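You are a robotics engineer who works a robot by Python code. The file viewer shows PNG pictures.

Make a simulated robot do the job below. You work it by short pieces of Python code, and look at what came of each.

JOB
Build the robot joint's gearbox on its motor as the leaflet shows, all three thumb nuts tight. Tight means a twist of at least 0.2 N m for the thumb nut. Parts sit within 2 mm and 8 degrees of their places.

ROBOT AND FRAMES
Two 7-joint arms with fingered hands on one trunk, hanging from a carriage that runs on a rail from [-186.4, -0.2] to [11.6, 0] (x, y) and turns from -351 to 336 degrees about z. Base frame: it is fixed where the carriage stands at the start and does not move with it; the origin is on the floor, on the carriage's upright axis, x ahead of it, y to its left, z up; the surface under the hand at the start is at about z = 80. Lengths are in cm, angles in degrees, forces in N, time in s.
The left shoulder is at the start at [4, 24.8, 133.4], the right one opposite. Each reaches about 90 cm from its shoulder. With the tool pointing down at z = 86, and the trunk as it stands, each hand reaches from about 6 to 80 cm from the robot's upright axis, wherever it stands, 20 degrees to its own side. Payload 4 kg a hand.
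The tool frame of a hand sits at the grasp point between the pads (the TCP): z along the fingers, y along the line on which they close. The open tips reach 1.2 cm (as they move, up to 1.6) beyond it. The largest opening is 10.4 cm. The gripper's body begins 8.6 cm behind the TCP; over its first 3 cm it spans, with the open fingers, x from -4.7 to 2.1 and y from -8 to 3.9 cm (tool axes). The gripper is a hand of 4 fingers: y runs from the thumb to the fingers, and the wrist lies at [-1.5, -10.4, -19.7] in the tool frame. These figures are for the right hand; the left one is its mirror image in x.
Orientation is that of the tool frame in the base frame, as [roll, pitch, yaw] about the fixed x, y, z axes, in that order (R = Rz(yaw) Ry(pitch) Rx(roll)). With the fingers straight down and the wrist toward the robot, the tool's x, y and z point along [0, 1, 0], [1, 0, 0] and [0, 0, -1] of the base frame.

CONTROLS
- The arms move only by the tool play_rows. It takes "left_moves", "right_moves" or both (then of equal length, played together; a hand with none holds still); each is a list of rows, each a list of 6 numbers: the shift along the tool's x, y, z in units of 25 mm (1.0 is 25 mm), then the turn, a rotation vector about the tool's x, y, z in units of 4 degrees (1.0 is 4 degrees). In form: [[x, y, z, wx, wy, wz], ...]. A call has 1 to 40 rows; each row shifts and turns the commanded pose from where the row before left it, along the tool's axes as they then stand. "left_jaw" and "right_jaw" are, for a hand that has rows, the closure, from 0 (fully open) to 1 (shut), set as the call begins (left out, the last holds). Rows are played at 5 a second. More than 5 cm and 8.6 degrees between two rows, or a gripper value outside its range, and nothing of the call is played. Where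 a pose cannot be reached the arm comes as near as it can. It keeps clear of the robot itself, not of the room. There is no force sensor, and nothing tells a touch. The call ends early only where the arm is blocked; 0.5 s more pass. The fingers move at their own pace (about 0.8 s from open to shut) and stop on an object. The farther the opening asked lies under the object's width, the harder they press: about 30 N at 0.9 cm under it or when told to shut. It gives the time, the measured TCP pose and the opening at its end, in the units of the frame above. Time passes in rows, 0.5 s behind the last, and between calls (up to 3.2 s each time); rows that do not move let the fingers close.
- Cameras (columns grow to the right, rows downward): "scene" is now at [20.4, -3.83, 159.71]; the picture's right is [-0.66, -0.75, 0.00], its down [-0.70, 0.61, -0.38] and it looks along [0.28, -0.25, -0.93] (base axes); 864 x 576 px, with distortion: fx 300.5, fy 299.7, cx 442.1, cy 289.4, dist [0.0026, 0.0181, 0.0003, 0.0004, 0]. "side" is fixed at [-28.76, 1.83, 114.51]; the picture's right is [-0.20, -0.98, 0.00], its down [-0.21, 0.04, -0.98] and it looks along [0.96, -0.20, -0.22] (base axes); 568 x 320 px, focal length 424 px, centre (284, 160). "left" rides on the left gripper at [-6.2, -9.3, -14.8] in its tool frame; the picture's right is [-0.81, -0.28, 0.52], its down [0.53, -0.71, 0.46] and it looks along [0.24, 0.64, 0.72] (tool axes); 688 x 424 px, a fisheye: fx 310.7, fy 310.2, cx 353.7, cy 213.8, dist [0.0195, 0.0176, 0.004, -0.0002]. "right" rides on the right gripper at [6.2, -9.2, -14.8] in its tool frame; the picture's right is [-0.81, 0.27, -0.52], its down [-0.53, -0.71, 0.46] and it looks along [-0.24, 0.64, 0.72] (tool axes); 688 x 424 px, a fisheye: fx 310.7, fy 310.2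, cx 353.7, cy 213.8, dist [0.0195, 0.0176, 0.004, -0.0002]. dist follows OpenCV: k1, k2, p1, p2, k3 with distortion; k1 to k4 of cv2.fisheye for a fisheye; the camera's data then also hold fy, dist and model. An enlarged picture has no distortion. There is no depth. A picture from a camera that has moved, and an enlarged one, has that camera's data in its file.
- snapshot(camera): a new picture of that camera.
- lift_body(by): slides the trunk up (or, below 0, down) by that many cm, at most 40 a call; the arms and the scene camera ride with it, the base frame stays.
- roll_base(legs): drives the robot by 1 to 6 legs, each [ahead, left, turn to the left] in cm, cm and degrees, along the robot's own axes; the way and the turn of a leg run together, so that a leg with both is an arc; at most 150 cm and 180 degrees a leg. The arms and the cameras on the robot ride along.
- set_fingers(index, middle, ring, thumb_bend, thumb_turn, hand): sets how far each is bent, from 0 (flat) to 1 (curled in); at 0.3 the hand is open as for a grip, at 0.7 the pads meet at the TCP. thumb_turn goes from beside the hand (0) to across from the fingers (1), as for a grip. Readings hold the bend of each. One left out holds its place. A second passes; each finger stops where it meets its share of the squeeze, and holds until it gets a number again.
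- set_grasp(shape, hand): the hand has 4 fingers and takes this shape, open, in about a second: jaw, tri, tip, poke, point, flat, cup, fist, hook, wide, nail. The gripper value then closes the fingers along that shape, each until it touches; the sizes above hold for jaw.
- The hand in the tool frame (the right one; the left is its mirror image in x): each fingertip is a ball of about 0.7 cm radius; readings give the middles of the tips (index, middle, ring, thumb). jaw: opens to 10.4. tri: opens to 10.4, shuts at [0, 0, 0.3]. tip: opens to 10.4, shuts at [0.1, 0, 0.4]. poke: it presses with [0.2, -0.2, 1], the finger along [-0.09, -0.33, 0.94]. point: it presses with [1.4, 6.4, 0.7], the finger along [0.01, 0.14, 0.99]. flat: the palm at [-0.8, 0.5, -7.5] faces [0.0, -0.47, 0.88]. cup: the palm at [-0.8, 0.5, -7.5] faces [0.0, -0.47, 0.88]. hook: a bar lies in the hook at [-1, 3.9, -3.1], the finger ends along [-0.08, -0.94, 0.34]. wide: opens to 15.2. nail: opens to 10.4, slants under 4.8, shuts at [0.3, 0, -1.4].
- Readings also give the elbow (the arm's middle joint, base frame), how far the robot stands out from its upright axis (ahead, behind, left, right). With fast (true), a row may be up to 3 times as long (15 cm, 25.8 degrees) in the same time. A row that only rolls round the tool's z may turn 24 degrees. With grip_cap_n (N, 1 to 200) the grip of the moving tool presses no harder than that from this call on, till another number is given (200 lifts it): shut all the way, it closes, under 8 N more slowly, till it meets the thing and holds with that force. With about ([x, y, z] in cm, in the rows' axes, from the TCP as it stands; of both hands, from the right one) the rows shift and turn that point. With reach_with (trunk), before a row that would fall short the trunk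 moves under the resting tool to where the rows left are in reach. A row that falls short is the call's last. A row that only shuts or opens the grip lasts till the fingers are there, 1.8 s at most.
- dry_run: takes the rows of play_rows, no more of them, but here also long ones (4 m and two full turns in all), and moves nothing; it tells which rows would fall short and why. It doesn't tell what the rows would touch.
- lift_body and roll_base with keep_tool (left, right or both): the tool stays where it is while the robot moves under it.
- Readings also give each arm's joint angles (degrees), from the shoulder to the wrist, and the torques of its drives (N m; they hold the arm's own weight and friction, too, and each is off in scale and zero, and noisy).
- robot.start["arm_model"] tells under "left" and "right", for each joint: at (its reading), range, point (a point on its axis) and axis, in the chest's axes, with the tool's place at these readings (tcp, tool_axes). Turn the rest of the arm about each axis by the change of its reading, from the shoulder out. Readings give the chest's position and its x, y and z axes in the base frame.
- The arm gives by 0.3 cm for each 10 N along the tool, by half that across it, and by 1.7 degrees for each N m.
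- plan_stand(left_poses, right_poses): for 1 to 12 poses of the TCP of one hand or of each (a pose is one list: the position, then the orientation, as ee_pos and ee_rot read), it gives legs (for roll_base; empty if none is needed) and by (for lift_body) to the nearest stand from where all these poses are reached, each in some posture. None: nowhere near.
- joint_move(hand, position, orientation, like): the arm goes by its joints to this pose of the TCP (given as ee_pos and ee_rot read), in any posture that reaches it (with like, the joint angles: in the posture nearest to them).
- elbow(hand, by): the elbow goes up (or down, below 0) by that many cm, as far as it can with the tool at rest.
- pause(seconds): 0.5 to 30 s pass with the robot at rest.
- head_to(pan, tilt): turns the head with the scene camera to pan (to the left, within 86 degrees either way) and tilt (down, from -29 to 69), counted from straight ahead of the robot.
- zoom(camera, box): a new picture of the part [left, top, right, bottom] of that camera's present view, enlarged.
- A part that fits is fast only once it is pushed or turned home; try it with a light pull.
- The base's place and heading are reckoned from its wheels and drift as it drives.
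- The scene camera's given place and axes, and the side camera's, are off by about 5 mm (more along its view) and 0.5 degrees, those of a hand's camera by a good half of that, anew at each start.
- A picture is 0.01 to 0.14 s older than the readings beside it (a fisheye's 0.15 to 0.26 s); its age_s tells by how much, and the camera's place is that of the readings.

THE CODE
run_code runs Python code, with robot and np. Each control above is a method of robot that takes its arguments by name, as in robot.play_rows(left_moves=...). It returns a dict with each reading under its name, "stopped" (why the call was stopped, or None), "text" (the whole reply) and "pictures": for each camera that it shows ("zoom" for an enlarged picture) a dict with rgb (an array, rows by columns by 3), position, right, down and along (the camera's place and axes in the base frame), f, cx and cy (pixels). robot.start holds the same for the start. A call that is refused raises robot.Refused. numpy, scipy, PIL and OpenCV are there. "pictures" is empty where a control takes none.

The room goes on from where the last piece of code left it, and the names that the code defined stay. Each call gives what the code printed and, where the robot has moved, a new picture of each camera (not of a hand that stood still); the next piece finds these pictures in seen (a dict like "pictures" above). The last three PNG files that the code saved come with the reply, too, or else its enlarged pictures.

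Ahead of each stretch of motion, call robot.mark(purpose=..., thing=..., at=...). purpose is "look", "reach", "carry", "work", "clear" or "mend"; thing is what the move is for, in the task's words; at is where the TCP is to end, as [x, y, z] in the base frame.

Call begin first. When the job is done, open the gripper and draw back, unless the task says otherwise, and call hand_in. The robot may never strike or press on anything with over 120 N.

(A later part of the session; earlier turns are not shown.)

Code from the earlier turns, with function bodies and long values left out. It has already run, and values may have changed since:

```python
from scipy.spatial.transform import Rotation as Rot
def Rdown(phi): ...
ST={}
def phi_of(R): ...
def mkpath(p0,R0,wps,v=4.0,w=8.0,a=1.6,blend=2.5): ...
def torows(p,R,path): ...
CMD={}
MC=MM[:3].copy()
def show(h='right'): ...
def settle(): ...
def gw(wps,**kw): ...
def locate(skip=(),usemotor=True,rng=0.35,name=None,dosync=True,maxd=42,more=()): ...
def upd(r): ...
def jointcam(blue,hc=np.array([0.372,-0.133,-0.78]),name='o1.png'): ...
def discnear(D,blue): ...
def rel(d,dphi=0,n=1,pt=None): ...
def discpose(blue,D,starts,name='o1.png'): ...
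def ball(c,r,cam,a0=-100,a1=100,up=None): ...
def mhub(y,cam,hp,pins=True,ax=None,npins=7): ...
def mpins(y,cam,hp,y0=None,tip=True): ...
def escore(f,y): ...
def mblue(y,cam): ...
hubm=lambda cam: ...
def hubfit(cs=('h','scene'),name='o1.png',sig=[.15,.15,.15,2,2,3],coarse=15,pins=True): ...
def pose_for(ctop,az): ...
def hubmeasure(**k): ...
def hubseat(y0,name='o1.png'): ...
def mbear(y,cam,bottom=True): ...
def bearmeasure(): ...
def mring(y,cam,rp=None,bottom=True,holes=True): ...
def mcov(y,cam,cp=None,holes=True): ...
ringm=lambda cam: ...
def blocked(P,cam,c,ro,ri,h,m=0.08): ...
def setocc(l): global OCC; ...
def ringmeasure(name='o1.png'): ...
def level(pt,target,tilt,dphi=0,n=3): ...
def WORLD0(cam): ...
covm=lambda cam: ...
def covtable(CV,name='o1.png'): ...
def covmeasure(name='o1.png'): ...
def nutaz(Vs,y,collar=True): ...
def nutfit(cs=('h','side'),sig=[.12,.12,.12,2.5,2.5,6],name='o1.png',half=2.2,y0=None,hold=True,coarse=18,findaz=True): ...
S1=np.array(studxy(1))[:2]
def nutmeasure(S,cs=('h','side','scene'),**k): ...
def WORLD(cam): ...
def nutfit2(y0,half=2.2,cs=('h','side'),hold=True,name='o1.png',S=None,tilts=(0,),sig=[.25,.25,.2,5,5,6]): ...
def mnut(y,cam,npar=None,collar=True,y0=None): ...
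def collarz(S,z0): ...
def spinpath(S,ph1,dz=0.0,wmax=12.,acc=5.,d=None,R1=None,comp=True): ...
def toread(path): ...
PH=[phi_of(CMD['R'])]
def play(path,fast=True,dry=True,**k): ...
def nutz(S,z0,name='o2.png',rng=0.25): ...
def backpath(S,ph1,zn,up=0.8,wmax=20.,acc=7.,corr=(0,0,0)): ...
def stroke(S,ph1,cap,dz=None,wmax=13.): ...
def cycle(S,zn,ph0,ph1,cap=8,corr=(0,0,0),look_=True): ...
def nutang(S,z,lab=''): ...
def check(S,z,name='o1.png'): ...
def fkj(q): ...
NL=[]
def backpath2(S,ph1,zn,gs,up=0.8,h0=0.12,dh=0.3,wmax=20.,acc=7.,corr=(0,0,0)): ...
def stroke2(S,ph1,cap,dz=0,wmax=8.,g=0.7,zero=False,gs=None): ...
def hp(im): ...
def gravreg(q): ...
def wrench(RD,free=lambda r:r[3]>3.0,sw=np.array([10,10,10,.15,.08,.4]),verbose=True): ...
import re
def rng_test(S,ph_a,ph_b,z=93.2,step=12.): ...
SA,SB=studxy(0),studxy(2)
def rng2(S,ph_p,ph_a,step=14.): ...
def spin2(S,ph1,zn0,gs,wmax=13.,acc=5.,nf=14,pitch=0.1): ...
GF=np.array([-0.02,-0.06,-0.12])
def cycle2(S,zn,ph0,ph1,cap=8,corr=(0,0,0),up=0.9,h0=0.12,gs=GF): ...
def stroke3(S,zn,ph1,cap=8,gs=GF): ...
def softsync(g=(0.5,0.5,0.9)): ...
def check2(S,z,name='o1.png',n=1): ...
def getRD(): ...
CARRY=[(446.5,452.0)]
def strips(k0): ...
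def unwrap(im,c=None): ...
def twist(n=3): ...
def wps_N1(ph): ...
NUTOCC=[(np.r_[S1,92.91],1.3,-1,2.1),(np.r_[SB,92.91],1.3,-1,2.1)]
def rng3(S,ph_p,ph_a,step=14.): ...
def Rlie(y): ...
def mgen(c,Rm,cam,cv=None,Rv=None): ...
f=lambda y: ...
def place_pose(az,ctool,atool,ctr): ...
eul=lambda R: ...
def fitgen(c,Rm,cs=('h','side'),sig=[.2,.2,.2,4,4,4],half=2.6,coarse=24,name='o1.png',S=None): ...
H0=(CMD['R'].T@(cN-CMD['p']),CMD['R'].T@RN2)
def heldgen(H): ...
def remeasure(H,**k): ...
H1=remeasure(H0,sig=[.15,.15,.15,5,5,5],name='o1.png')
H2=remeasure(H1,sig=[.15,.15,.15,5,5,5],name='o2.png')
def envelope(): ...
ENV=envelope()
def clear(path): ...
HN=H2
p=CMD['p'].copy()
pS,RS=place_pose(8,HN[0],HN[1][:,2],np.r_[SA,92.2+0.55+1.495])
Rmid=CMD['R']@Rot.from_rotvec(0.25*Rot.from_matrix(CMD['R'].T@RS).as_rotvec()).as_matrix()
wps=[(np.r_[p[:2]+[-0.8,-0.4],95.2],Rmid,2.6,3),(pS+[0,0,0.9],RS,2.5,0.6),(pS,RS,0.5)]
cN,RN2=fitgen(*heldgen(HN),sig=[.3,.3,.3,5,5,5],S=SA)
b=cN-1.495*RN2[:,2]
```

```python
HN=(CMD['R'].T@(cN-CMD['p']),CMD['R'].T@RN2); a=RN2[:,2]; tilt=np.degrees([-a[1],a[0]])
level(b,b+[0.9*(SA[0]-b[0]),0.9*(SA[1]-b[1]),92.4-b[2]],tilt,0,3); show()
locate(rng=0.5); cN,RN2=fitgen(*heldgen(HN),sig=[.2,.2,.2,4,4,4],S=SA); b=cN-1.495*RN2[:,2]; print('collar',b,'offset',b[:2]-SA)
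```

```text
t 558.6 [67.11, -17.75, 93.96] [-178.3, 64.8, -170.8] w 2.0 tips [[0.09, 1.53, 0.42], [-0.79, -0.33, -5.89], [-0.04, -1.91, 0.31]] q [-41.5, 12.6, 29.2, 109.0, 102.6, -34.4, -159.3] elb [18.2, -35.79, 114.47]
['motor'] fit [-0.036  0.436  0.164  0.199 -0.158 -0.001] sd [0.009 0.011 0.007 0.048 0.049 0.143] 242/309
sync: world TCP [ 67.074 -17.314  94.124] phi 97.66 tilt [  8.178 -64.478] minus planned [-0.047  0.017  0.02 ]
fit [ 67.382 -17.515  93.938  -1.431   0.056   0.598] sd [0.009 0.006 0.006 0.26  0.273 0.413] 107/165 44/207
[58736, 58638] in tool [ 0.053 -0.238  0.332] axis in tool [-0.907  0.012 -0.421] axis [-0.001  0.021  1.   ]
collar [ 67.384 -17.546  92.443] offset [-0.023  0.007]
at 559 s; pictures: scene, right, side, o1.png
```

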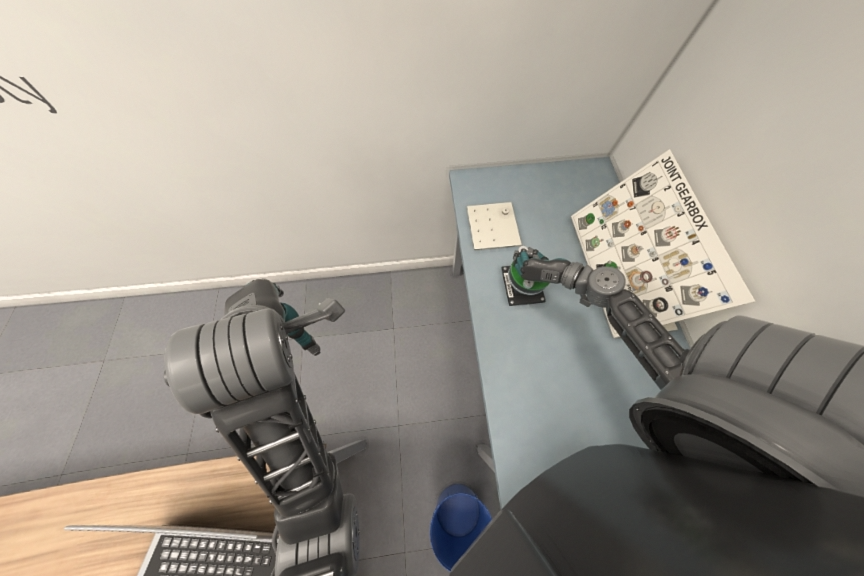

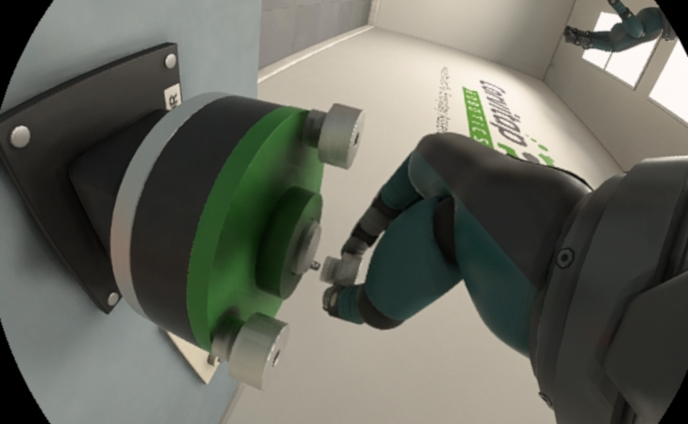

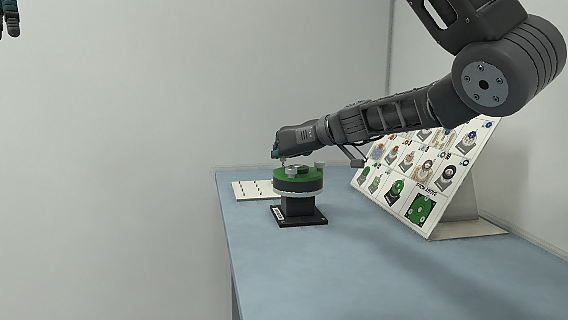

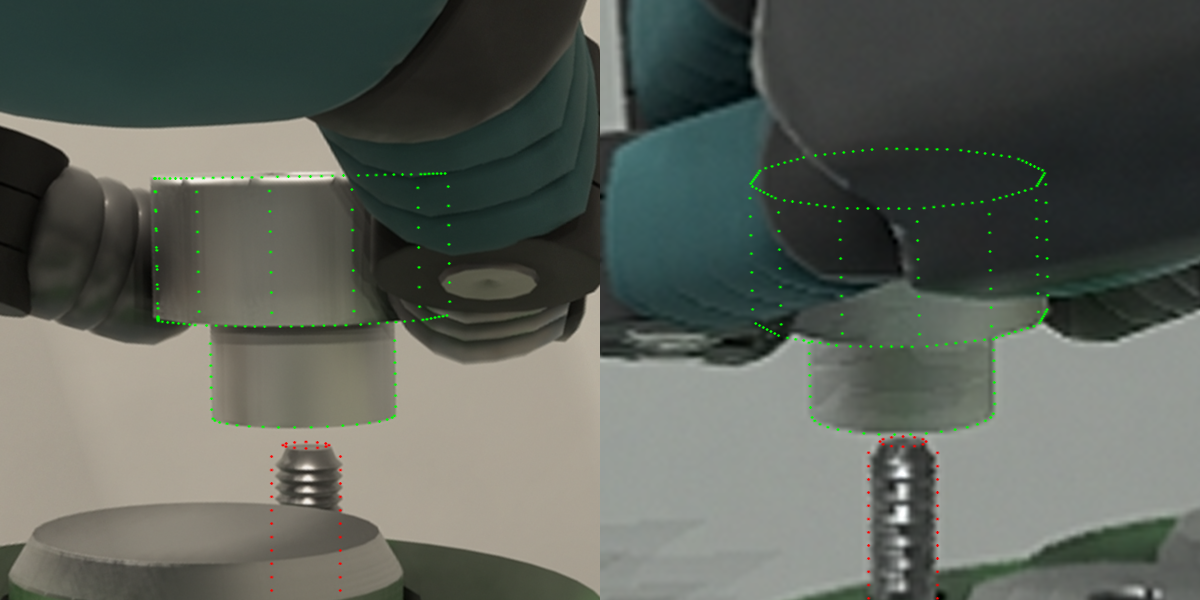

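```python
HN=(CMD['R'].T@(cN-CMD['p']),CMD['R'].T@RN2)
rel([0.03,-0.01,-1.17],0,5); show()
locate(rng=0.5); cN,RN2=fitgen(*heldgen(HN),sig=[.2,.2,.3,4,4,4],S=SA); b=cN-1.495*RN2[:,2]; print('collar',b,'offset',b[:2]-SA,ST['right_joint torques'])
```

```text
t 560.5 [67.16, -17.86, 92.69] [-178.6, 64.8, -170.9] w 2.0 tips [[0.09, 1.53, 0.42], [-0.79, -0.33, -5.89], [-0.04, -1.91, 0.31]] q [-40.1, 11.7, 29.1, 106.5, 103.5, -35.4, -161.9] elb [18.32, -35.11, 113.85]
['motor'] fit [-0.042  0.468  0.168  0.118 -0.119 -0.004] sd [0.009 0.012 0.006 0.043 0.045 0.148] 238/309
sync: world TCP [ 67.118 -17.392  92.858] phi 97.83 tilt [  8.409 -64.395] minus planned [ 0.014 -0.068 -0.096]
fit [ 67.401 -17.528  92.692   0.387   1.254   1.573] sd [0.009 0.006 0.005 0.246 0.308 0.309] 84/165 49/207
[63485, 63421] in tool [ 0.041 -0.171  0.308] axis in tool [-0.915  0.002 -0.403] axis [0.021 0.014 1.   ]
collar [ 67.369 -17.548  91.197] offset [-0.038  0.005] [-3.56, 5.25, 5.47, 5.72, 0.6, 0.29, 0.0]
at 561 s; pictures: scene, right, side, o1.png
```

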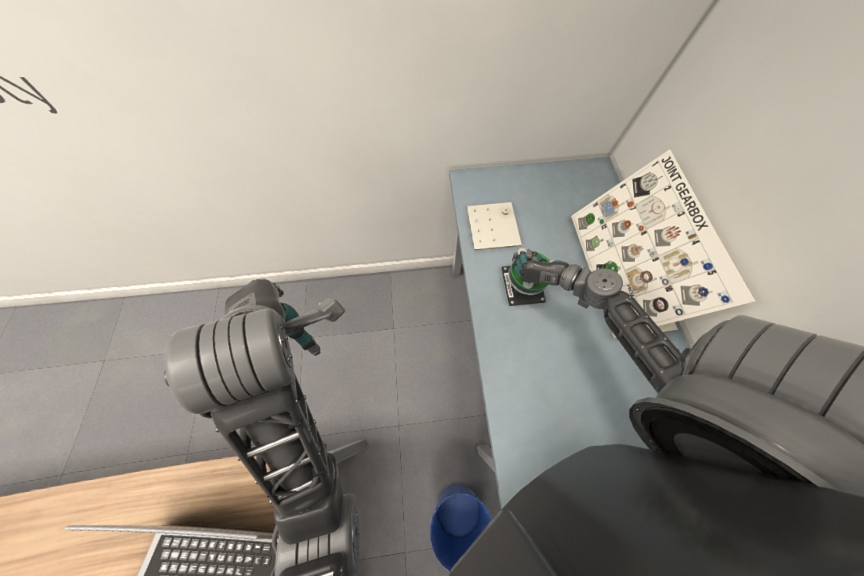

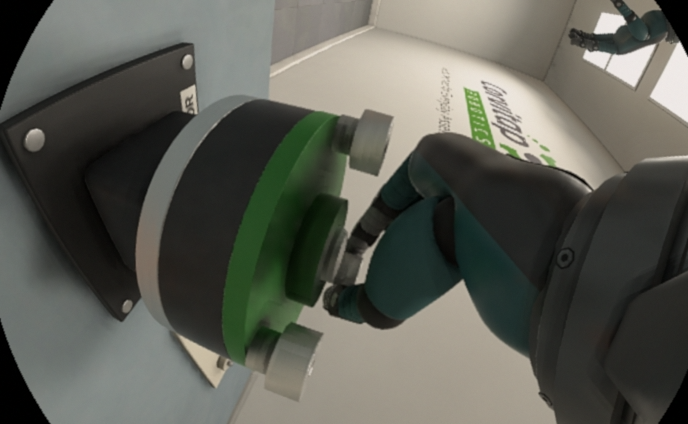

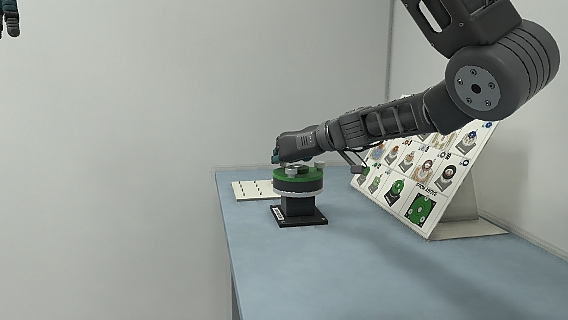

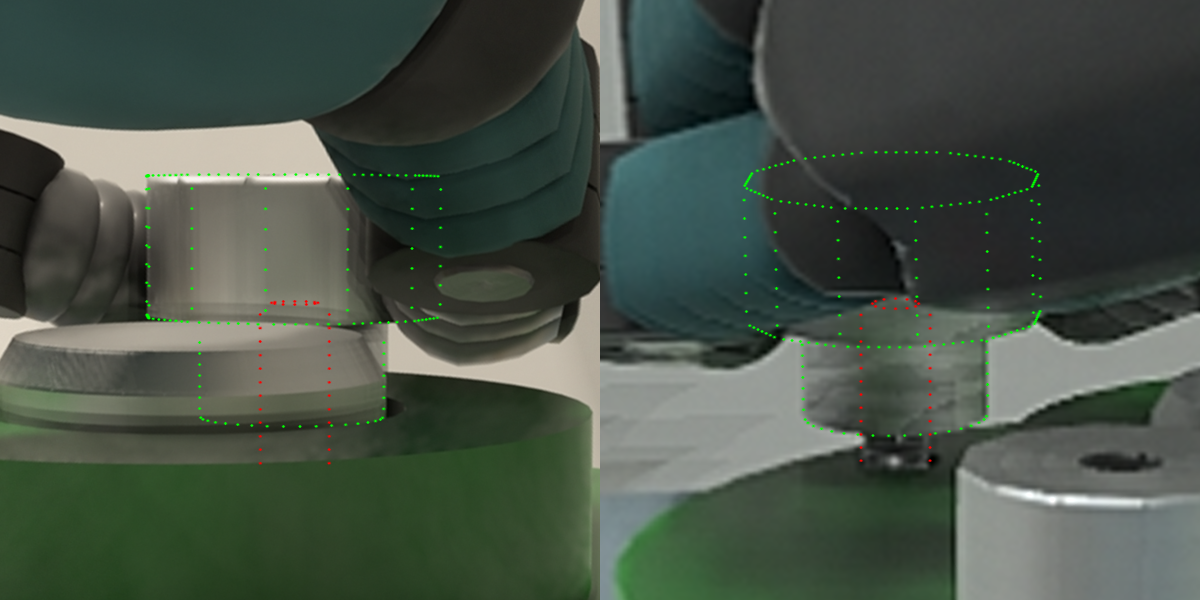

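```python
p,R=CMD['p'].copy(),CMD['R'].copy()
wps=[(p+[0,0,2.5],None,1.5,1.2),(np.r_[SA,95.6],150,4,1),(np.r_[SA,95.0],212,4,1),(np.r_[SA,93.3],212,2)]
path=mkpath(p,R,wps,v=8,w=20,a=8); n0=len(path); phs=list(np.arange(212,-215,-18.))[1:]
path+=[(np.r_[SA,93.2],Rdown(a)) for a in phs]; t=robot.dry_run(right_moves=torows(p,R,path))['text'].split('right fingertips')[0]; m=re.search(r'short: row (\d+)',t)
print(n0,len(path),t[:400],(phs[int(m.group(1))-1-n0] if m else None))
```

```text
17 40 every row is in reach
 None
at 561 s; pictures: scene, side
```

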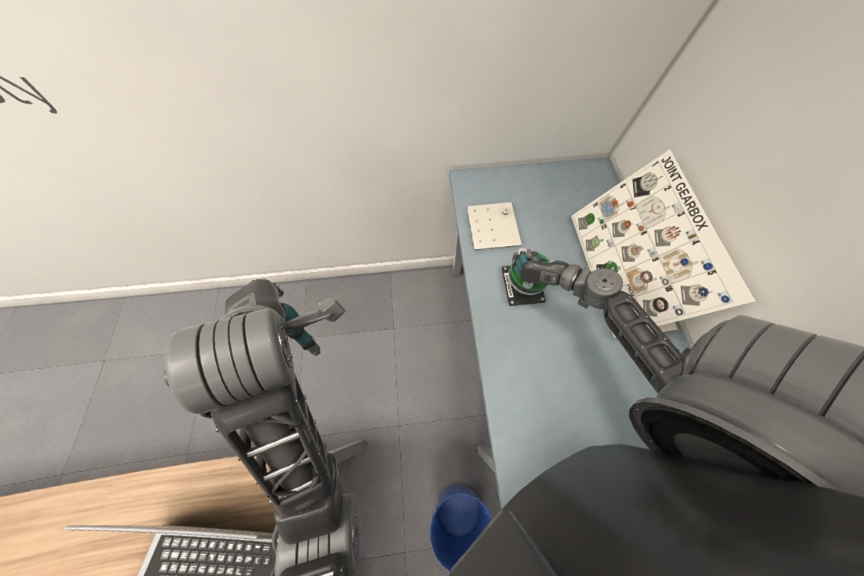

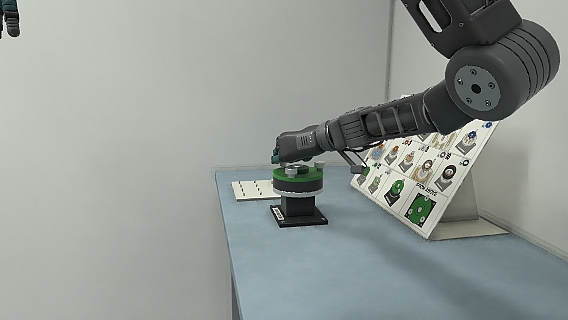

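```python
robot.mark(purpose='reach',thing='thumb nut',at=[float(SA[0]),float(SA[1]),93.3])
wps=[(p+[0,0,0.25],None,0.12,0.1),(p+[0,0,2.6],None,1.5,1.0),(np.r_[SA,95.8],165,4,2),(np.r_[SA,95.3],210,4)]
path=mkpath(p,R,wps,w=16,v=4); print(len(path),clear(path[4:]))
PH[:]=[98.]; PH.append(210.); play(path,right_jaw=1-3.8/10.4)
upd(robot.set_grasp(shape='tri',hand='right')); show()
zn=93.32; setocc(NUTOCC+[(np.r_[SA,zn],1.3,-1,2.1)]); locate(name='o1.png',rng=0.5); PH[:]=[phi_of(CMD['R'])%360]; zn=nutz(SA,zn); print('nut in tool',CMD['R'].T@(np.r_[SA,zn]-CMD['p']),PH)
```

```text
14 {'tips': 1.84, 'fing': 3.24, 'hand': 3.98, 'cam': 17.42}
14 rows 3.5s stopped None read+OFF err [-0.195  0.002  0.049] phi -149.8
 t 564.0 [67.54, -18.03, 95.36] [179.9, -0.3, -59.8] w 3.84 tips [[-0.06, 2.62, 0.37], [-0.81, -0.32, -4.64], [0.08, -2.84, 0.26]] q [28.3, 63.4, -47.3, 86.0, 79.9, -108.5, -158.9] elb [52.84, -35.63, 126.51]
 t 564.9 [67.54, -18.02, 95.35] [179.9, -0.3, -59.9] w 10.14 tips [[0.81, 5.84, 0.32], [-1.07, 5.3, 0.41], [-0.07, -5.95, 0.18]] q [28.2, 63.4, -47.3, 86.0, 79.9, -108.4, -158.8] elb [52.84, -35.63, 126.51]
['motor'] fit [-0.259  0.484  0.061  0.006  0.294  0.007] sd [0.016 0.015 0.02  0.102 0.095 0.149] 252/319
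sync: world TCP [ 67.281 -17.536  95.411] phi -149.89 tilt [-0.303  0.23 ] minus planned [-0.126  0.017  0.111]
nut top 93.325 gap 0.415 side 0.006
nut in tool [ 0.073 -0.113  2.085] [np.float64(210.10659640454833)]
at 565 s; pictures: scene, right, side, o1.png, o2.png
```

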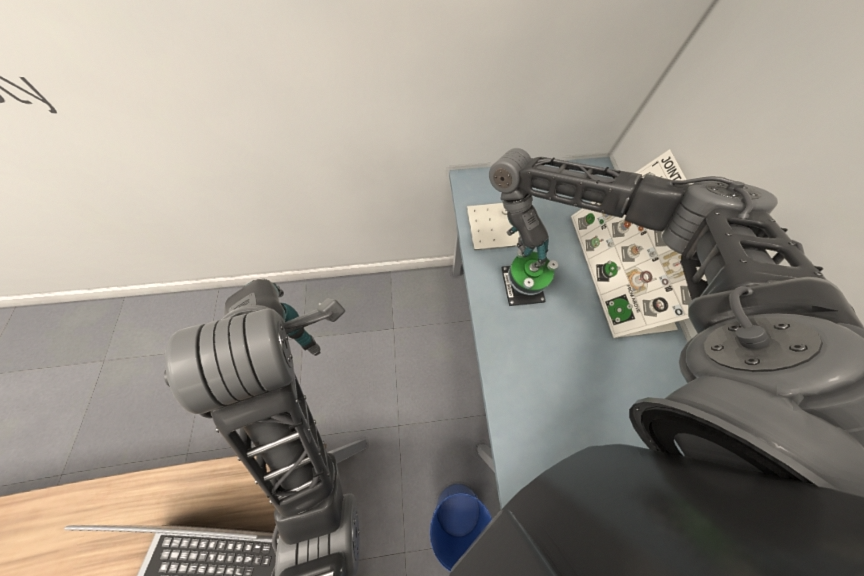

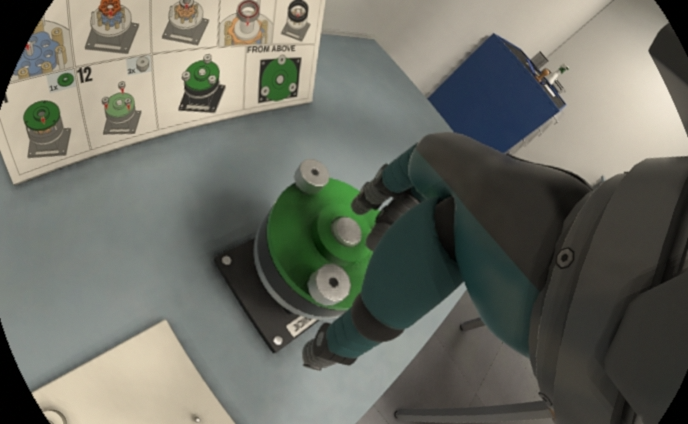

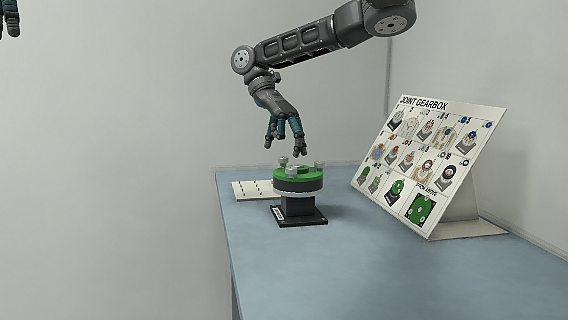

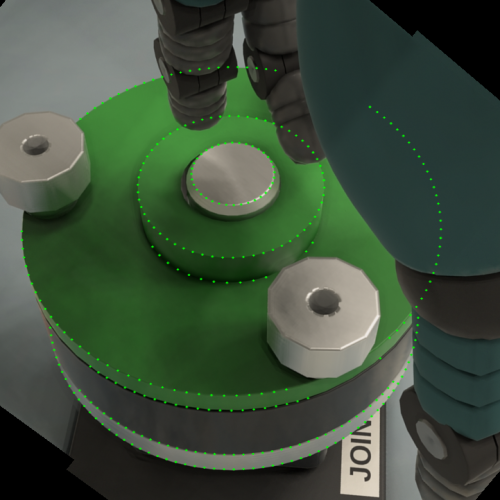

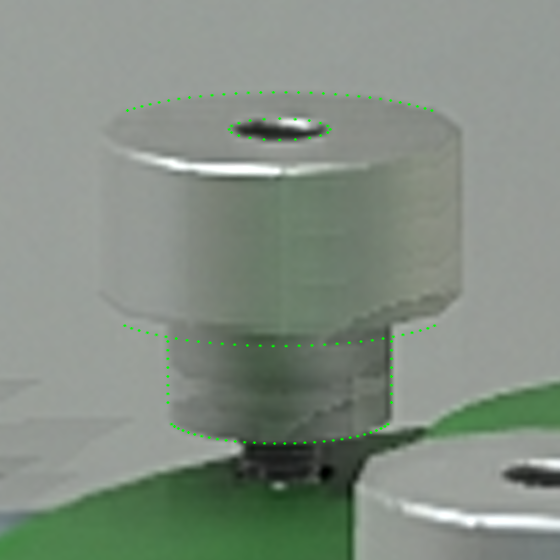

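```python
robot.mark(purpose='work',thing='thumb nut',at=[float(SA[0]),float(SA[1]),93.2])
R=Rdown(PH[0]); tgt=np.r_[SA,zn]-R@np.array([-0.02,-0.06,-0.08]); p=CMD['p'].copy()
path=[(p+(tgt-p)*s,R) for s in (0.08,0.3,0.6,0.85,1.0)]; PH.append(PH[0]); play(path,right_jaw=1-3.7/10.4,grip_cap_n=8)
settle(); locate(); e=CMD['R'].T@(np.r_[SA,zn]-CMD['p']); print('nut in tool',e); softsync()
assert np.linalg.norm((e-GF)[:2])<0.3 and abs(e[2]-GF[2])<0.25
zn=stroke3(SA,zn,-200)
```

```text
5 rows 1.6s stopped None read+OFF err [-0.103 -0.04   0.025] phi -150.0
 t 566.5 [67.59, -18.12, 93.28] [-179.8, 0.2, -60.0] w 3.68 tips [[0.86, 2.48, 0.4], [-0.91, 2.48, 0.42], [-0.06, -2.77, 0.27]] q [27.5, 61.8, -48.0, 83.2, 78.5, -106.2, -160.5] elb [52.41, -35.16, 125.65]
['motor'] fit [-0.269  0.516 -0.036 -0.001  0.301  0.001] sd [0.018 0.015 0.029 0.115 0.095 0.149] 153/319
sync: world TCP [ 67.321 -17.614  93.264] phi -150.00 tilt [0.273 0.228] minus planned [-0.044 -0.013  0.019]
nut in tool [-0.01  -0.104 -0.061]
35 rows 8.6s stopped None read+OFF err [ 0.007 -0.017  0.146] phi 160.3
 t 575.6 [67.49, -18.13, 93.25] [-179.9, -0.5, -109.7] w 1.52 tips [[0.92, 1.19, 0.4], [-0.95, 1.51, 0.49], [0.07, -1.8, 0.25]] q [57.2, -9.5, 92.4, 79.3, -71.9, -111.9, 159.7] elb [50.01, -0.82, 122.36]
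['motor'] fit [-0.217  0.652 -0.068  0.172  0.195 -0.021] sd [0.01  0.013 0.014 0.083 0.072 0.149] 295/317
sync: world TCP [ 67.283 -17.478  93.182] phi 160.28 tilt [-0.299  0.363] minus planned [-0.06   0.074  0.091]
nut top 93.153 gap 0.243 side 0.005
nut in tool [ 0.029 -0.142  0.029]
at 576 s; pictures: scene, right, side, o2.png
```

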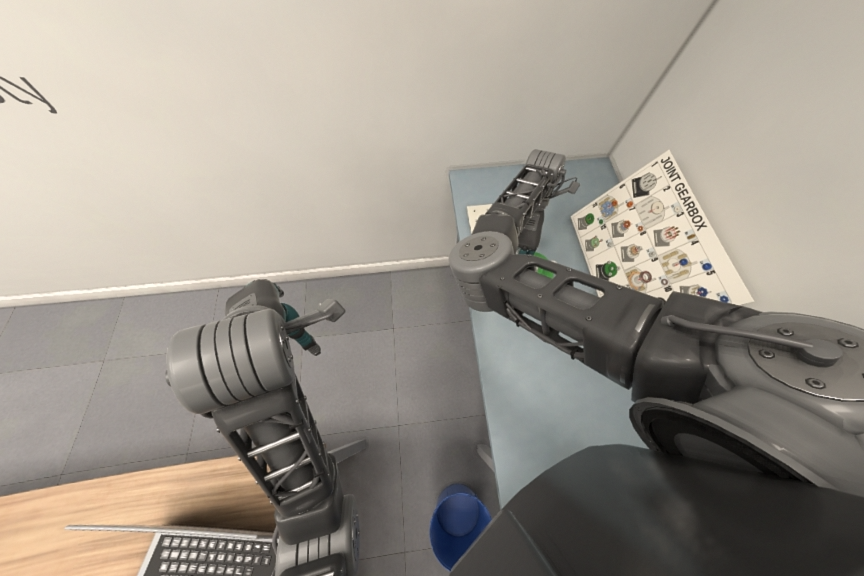

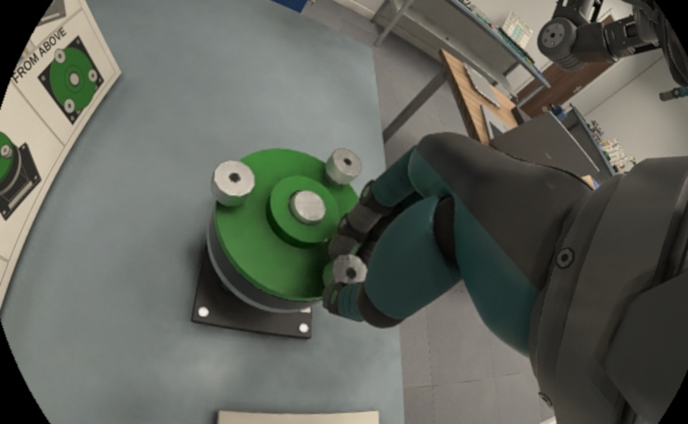

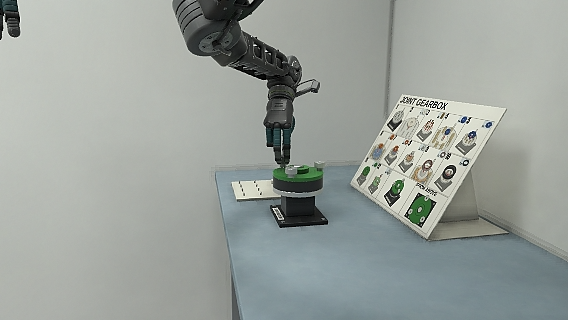

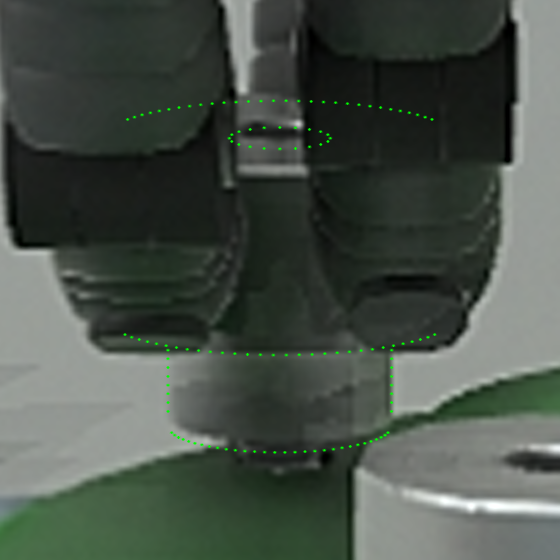

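```python
def stroke3(S,zn,ph1,cap=8,gs=GF):
    ph0=PH[0]; path=[(CMD['p'].copy(),CMD['R'].copy())]+spin2(S,ph1,zn,gs,nf=6); PH.append(float(ph1)); play(path,right_jaw=1.0,grip_cap_n=cap); settle(); z=zn-0.097*(ph0-ph1)/360
    setocc(NUTOCC+[(np.r_[S,z],1.3,-1,2.1)]); locate(); nutz(S,z,rng=0.035); print('expected %.3f'%z,'nut in tool',CMD['R'].T@(np.r_[S,z]-CMD['p'])); softsync(); return z
zn=93.214
zn=cycle2(SA,zn,210,-200,corr=(0,0,-0.04),gs=np.array([-0.02,-0.06,-0.06]))
```

```text
26 rows 6.0s stopped None read+OFF err [ 0.197 -0.071  0.096] phi -149.9
 t 582.1 [67.89, -18.15, 93.22] [-179.7, 0.0, -59.9] w 3.66 tips [[0.94, 2.48, 0.39], [-0.92, 2.62, 0.36], [0.03, -2.57, 0.27]] q [26.3, 61.0, -45.9, 82.8, 77.0, -106.9, -160.8] elb [52.44, -34.79, 124.93]
['motor'] fit [-0.356  0.487 -0.073  0.026  0.271 -0.003] sd [0.018 0.016 0.03  0.114 0.094 0.149] 161/317
sync: world TCP [ 67.554 -17.633  93.167] phi -150.00 tilt [ 0.226 -0.075] minus planned [ 0.189 -0.032  0.053]
nut in tool [-0.143  0.088 -0.047]
35 rows 8.5s stopped None read+OFF err [0.047 0.013 0.119] phi 160.2
 t 591.1 [67.53, -18.1, 93.17] [-179.8, -0.2, -109.8] w 1.67 tips [[0.9, 1.34, 0.3], [-0.82, 1.53, 0.36], [0.01, -1.76, 0.37]] q [57.1, -9.5, 92.4, 79.5, -71.5, -111.9, 159.4] elb [49.81, -0.53, 122.34]
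['motor'] fit [-0.21   0.538 -0.046  0.163  0.163 -0.001] sd [0.009 0.013 0.015 0.086 0.072 0.149] 287/315
sync: world TCP [ 67.32  -17.562  93.124] phi 160.20 tilt [-0.093  0.043] minus planned [-0.024 -0.01   0.083]
nut top 93.110 gap 0.200 side 0.005
expected 93.104 nut in tool [-0.037 -0.079  0.02 ]
at 592 s; pictures: scene, side, o2.png
```

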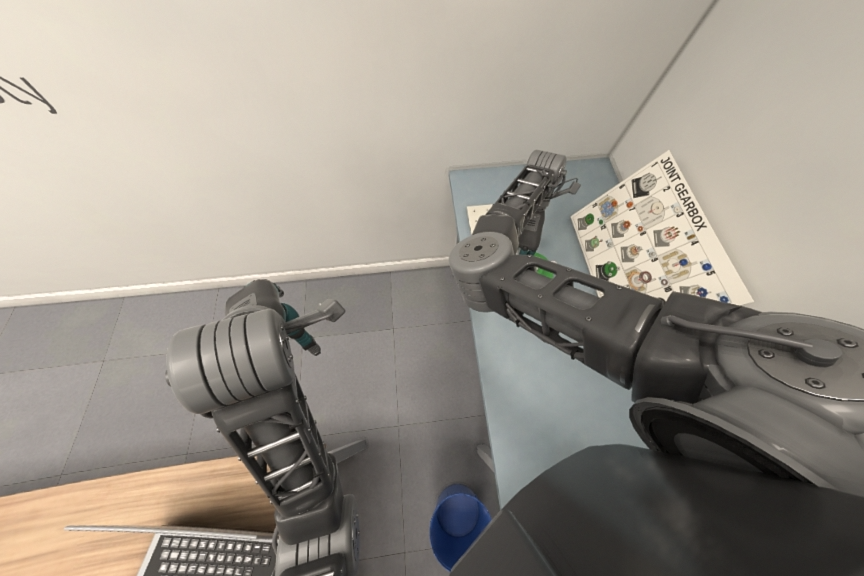

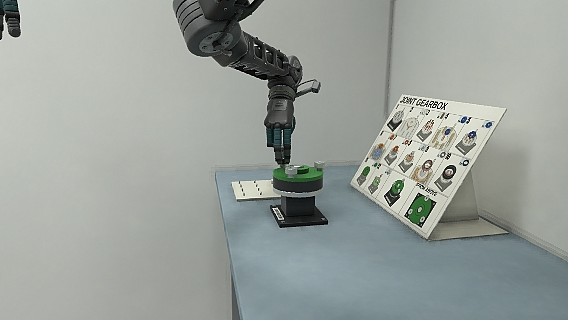

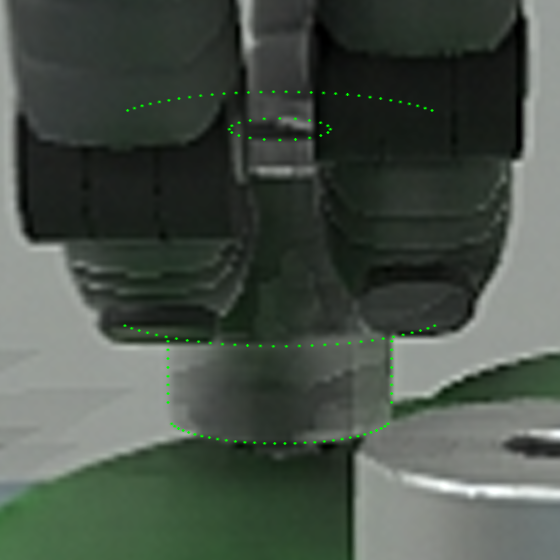

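```python
zn=93.108
zn=cycle2(SA,zn,150,-200,corr=(-0.08,0,-0.04),gs=np.array([-0.02,-0.06,-0.08]))
zn=cycle2(SA,zn,150,-200,cap=10,corr=(-0.08,0,-0.04),gs=np.array([-0.02,-0.06,-0.08])); x=twist(2)
```

```text
23 rows 5.5s stopped None read+OFF err [-0.001  0.097 -0.017] phi 150.0
 t 597.2 [67.36, -18.0, 92.98] [-179.5, 0.4, -120.0] w 3.6 tips [[0.93, 2.48, 0.4], [-0.94, 2.56, 0.41], [-0.01, -2.66, 0.23]] q [3.8, 61.9, -18.3, 80.7, 96.3, -90.3, -119.8] elb [48.13, -38.97, 123.95]
['motor'] fit [-0.073  0.492 -0.017  0.198  0.204  0.015] sd [0.009 0.013 0.014 0.079 0.073 0.149] 295/313
sync: world TCP [ 67.307 -17.508  92.963] phi 149.91 tilt [ 0.293 -0.429] minus planned [ 0.042  0.033 -0.025]
nut in tool [-0.012 -0.11  -0.144]
30 rows 7.0s stopped None read+OFF err [ 0.079 -0.007  0.099] phi 159.9
 t 604.8 [67.56, -18.12, 93.04] [-179.8, -0.1, -110.1] w 1.79 tips [[0.94, 1.19, 0.44], [-0.84, 1.57, 0.42], [0.0, -1.91, 0.32]] q [57.0, -9.1, 92.3, 79.1, -71.1, -112.1, 159.7] elb [50.07, -1.12, 121.99]
['motor'] fit [-0.203  0.56   0.009  0.192  0.241 -0.004] sd [0.009 0.013 0.015 0.085 0.072 0.149] 289/315
sync: world TCP [ 67.357 -17.56   93.049] phi 160.00 tilt [0.029 0.088] minus planned [ 0.014 -0.008  0.119]
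nut top 93.002 gap 0.092 side 0.003
expected 93.014 nut in tool [-0.023 -0.044  0.036]
23 rows 5.3s stopped None read+OFF err [-0.001 -0.073  0.236] phi 150.2
 t 610.6 [67.36, -18.17, 93.14] [-179.8, -0.1, -119.8] w 3.86 tips [[0.87, 2.57, 0.43], [-0.81, 2.45, 0.38], [-0.15, -2.73, 0.34]] q [4.3, 61.5, -18.2, 80.3, 95.8, -91.3, -119.6] elb [48.28, -38.8, 123.88]
['motor'] fit [-0.074  0.655 -0.131  0.21   0.18  -0.013] sd [0.009 0.013 0.014 0.081 0.074 0.149] 293/314
sync: world TCP [ 67.296 -17.525  93.019] phi 150.09 tilt [0.024 0.056] minus planned [0.031 0.015 0.126]
nut in tool [-0.031 -0.11   0.006]
30 rows 7.0s stopped None read+OFF err [ 0.127  0.003 -0.028] phi 160.2
 t 618.1 [67.61, -18.11, 92.82] [-180.0, -0.3, -109.8] w 1.82 tips [[0.94, 1.18, 0.3], [-0.88, 1.62, 0.42], [0.09, -1.68, 0.24]] q [56.7, -9.2, 92.0, 78.8, -71.0, -112.3, 159.9] elb [49.54, -0.99, 122.02]
['motor'] fit [-0.281  0.621  0.031  0.213  0.241 -0.026] sd [0.009 0.013 0.014 0.083 0.069 0.149] 291/318
sync: world TCP [ 67.329 -17.489  92.851] phi 160.18 tilt [-0.198  0.282] minus planned [-0.014  0.063  0.015]
nut top 92.912 gap 0.002 side -0.002
expected 92.919 nut in tool [ 0.034 -0.095 -0.069]
591.1 2 F [-4.   4.5 -1.9] T [ 0.06  0.   -0.06] sd Tz 0.05
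604.8 4 F [-2.7  0.2 -1.4] T [ 0.07  0.04 -0.04] sd Tz 0.04
at 619 s; pictures: scene, side, o2.png
```

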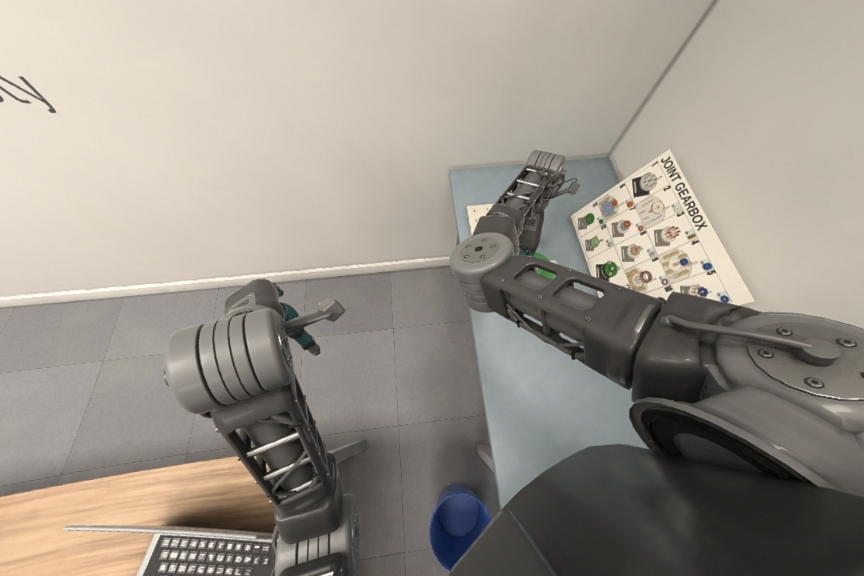

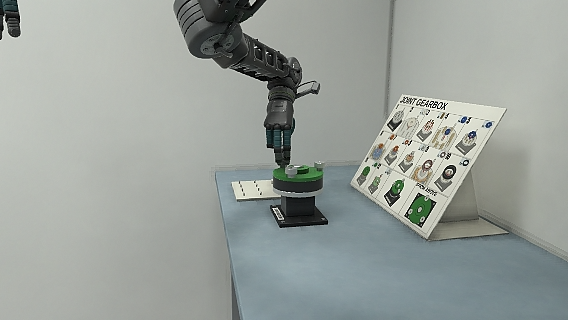

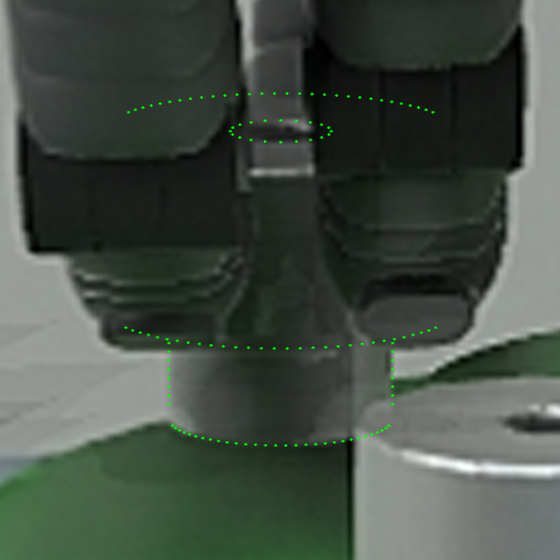

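```python
GT=np.array([0.06,0.0,-0.14]); zn=92.915
path=backpath2(SA,70,zn,GT,up=0.9,h0=0.35,dh=0.4,corr=(0,0,-0.03)); PH.append(70.); play(path,right_jaw=1-3.7/10.4); check2(SA,zn); K0=len(NL)-1
```

```text
19 rows 4.6s stopped None read+OFF err [ 0.007 -0.106  0.097] phi 70.0
 t 623.2 [67.37, -17.99, 92.85] [179.8, 0.5, 160.0] w 3.89 tips [[0.92, 2.63, 0.44], [-0.91, 2.58, 0.42], [0.07, -2.61, 0.31]] q [-45.5, 63.2, 17.1, 103.9, 92.0, -36.3, -49.5] elb [39.32, -46.61, 127.94]
['motor'] fit [ 0.086  0.311 -0.029  0.07  -0.073 -0.004] sd [0.008 0.013 0.012 0.083 0.085 0.149] 217/285
sync: world TCP [ 67.456 -17.689  92.821] phi 69.90 tilt [ 0.086 -0.612] minus planned [-0.007 -0.116  0.076]
nut top 92.929 gap 0.019 side 0.001
corner az 12.0 [(10022, np.float64(12.0)), (9951, np.float64(6.7)), (9919, np.float64(6.4)), (9876, np.float64(5.7))] hand phi 69.9
nut in tool [ 0.092  0.111 -0.094] corner in hand 2.1 tips x [ 0.92 -0.91  0.07] fwd angle [-18.2  22.1  -0.5] dist [2.65 2.66 2.72]
at 624 s; pictures: scene, right, side, o1.png
```

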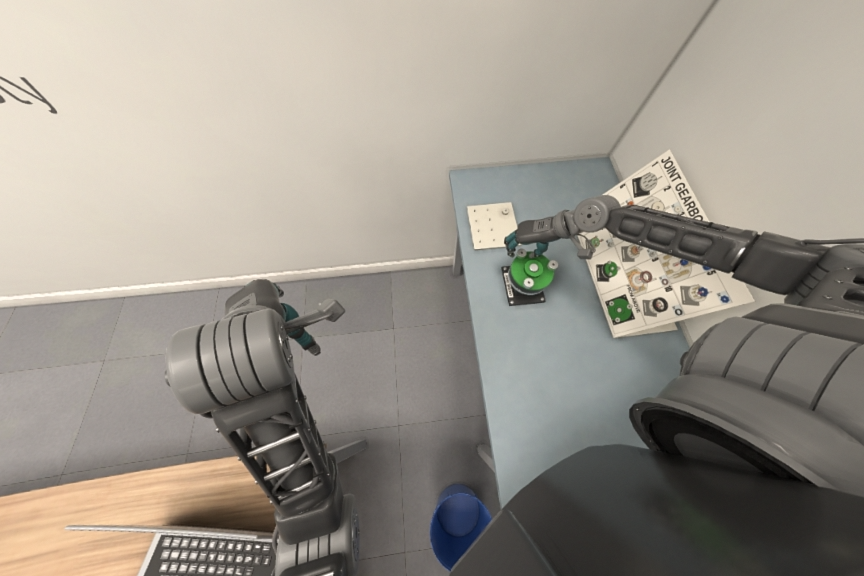

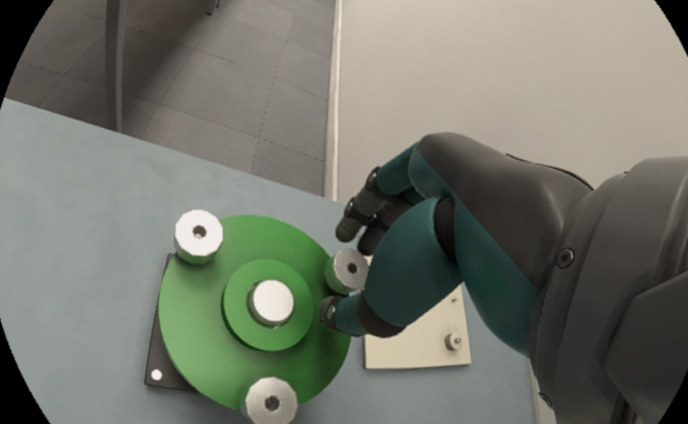

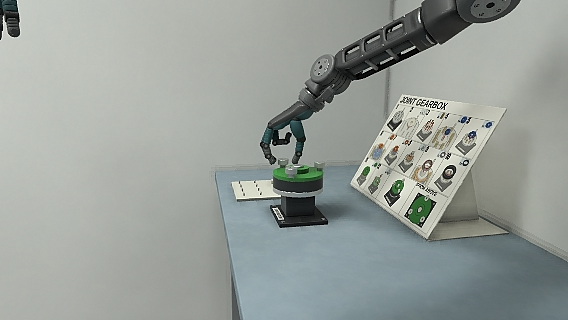

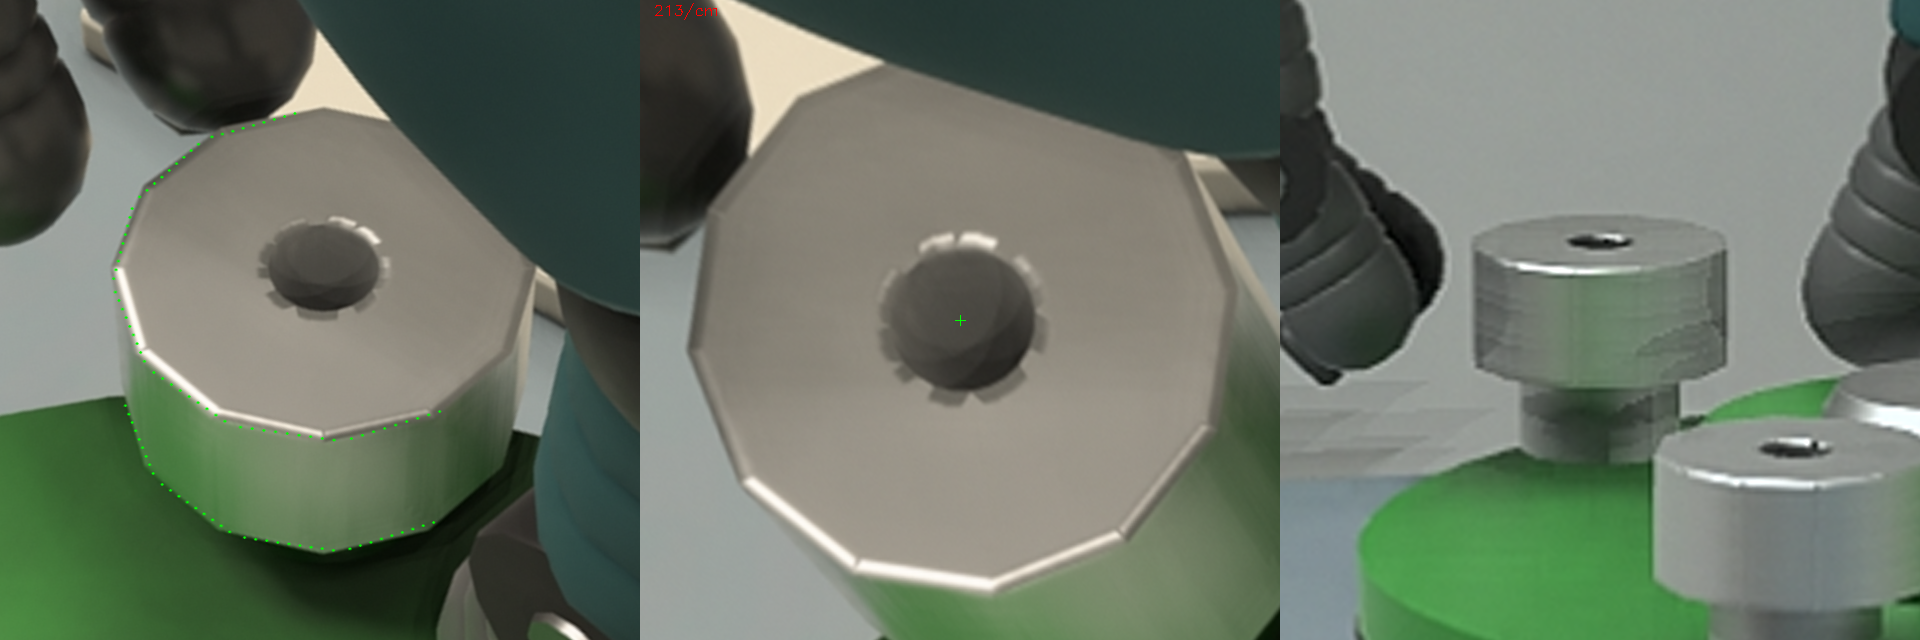

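```python
stroke2(SA,PH[0]-62,20,zero=True,gs=np.array([0.1,0.02,-0.14])); check2(SA,92.91); strips(K0); x=twist(2)
```

```text
10 rows 3.7s stopped None read+OFF err [-0.113  0.13   0.128] phi 7.9
 t 627.5 [67.35, -17.6, 92.95] [179.9, 0.4, 97.9] w 1.66 tips [[0.87, 1.25, 0.28], [-0.77, 1.7, 0.39], [-0.11, -1.66, 0.14]] q [-34.2, 29.6, 17.9, 119.2, 14.8, -57.4, 33.0] elb [28.14, -39.64, 115.31]
['motor'] fit [ 0.05   0.076 -0.109 -0.014 -0.122  0.015] sd [0.009 0.013 0.014 0.075 0.096 0.149] 225/282
sync: world TCP [ 67.4   -17.534  92.831] phi 7.71 tilt [-0.411 -0.176] minus planned [-0.027  0.099  0.017]
nut top 92.908 gap -0.002 side -0.006
corner az 14.1 [(8588, np.float64(14.1)), (8546, np.float64(13.9)), (8501, np.float64(14.1)), (8474, np.float64(14.0))] hand phi 7.7
nut in tool [-0.021  0.004 -0.079] corner in hand 6.4 tips x [ 0.87 -0.89 -0.11] fwd angle [-35.6  26.6  -3.1] dist [1.53 1.94 1.67]
604.8 4 F [-2.7  0.2 -1.4] T [ 0.07  0.04 -0.04] sd Tz 0.04
627.5 2 F [-3.3  1.  -2. ] T [0.03 0.02 0.08] sd Tz 0.06
at 628 s; pictures: scene, right, side, o1.png, o2.png
```

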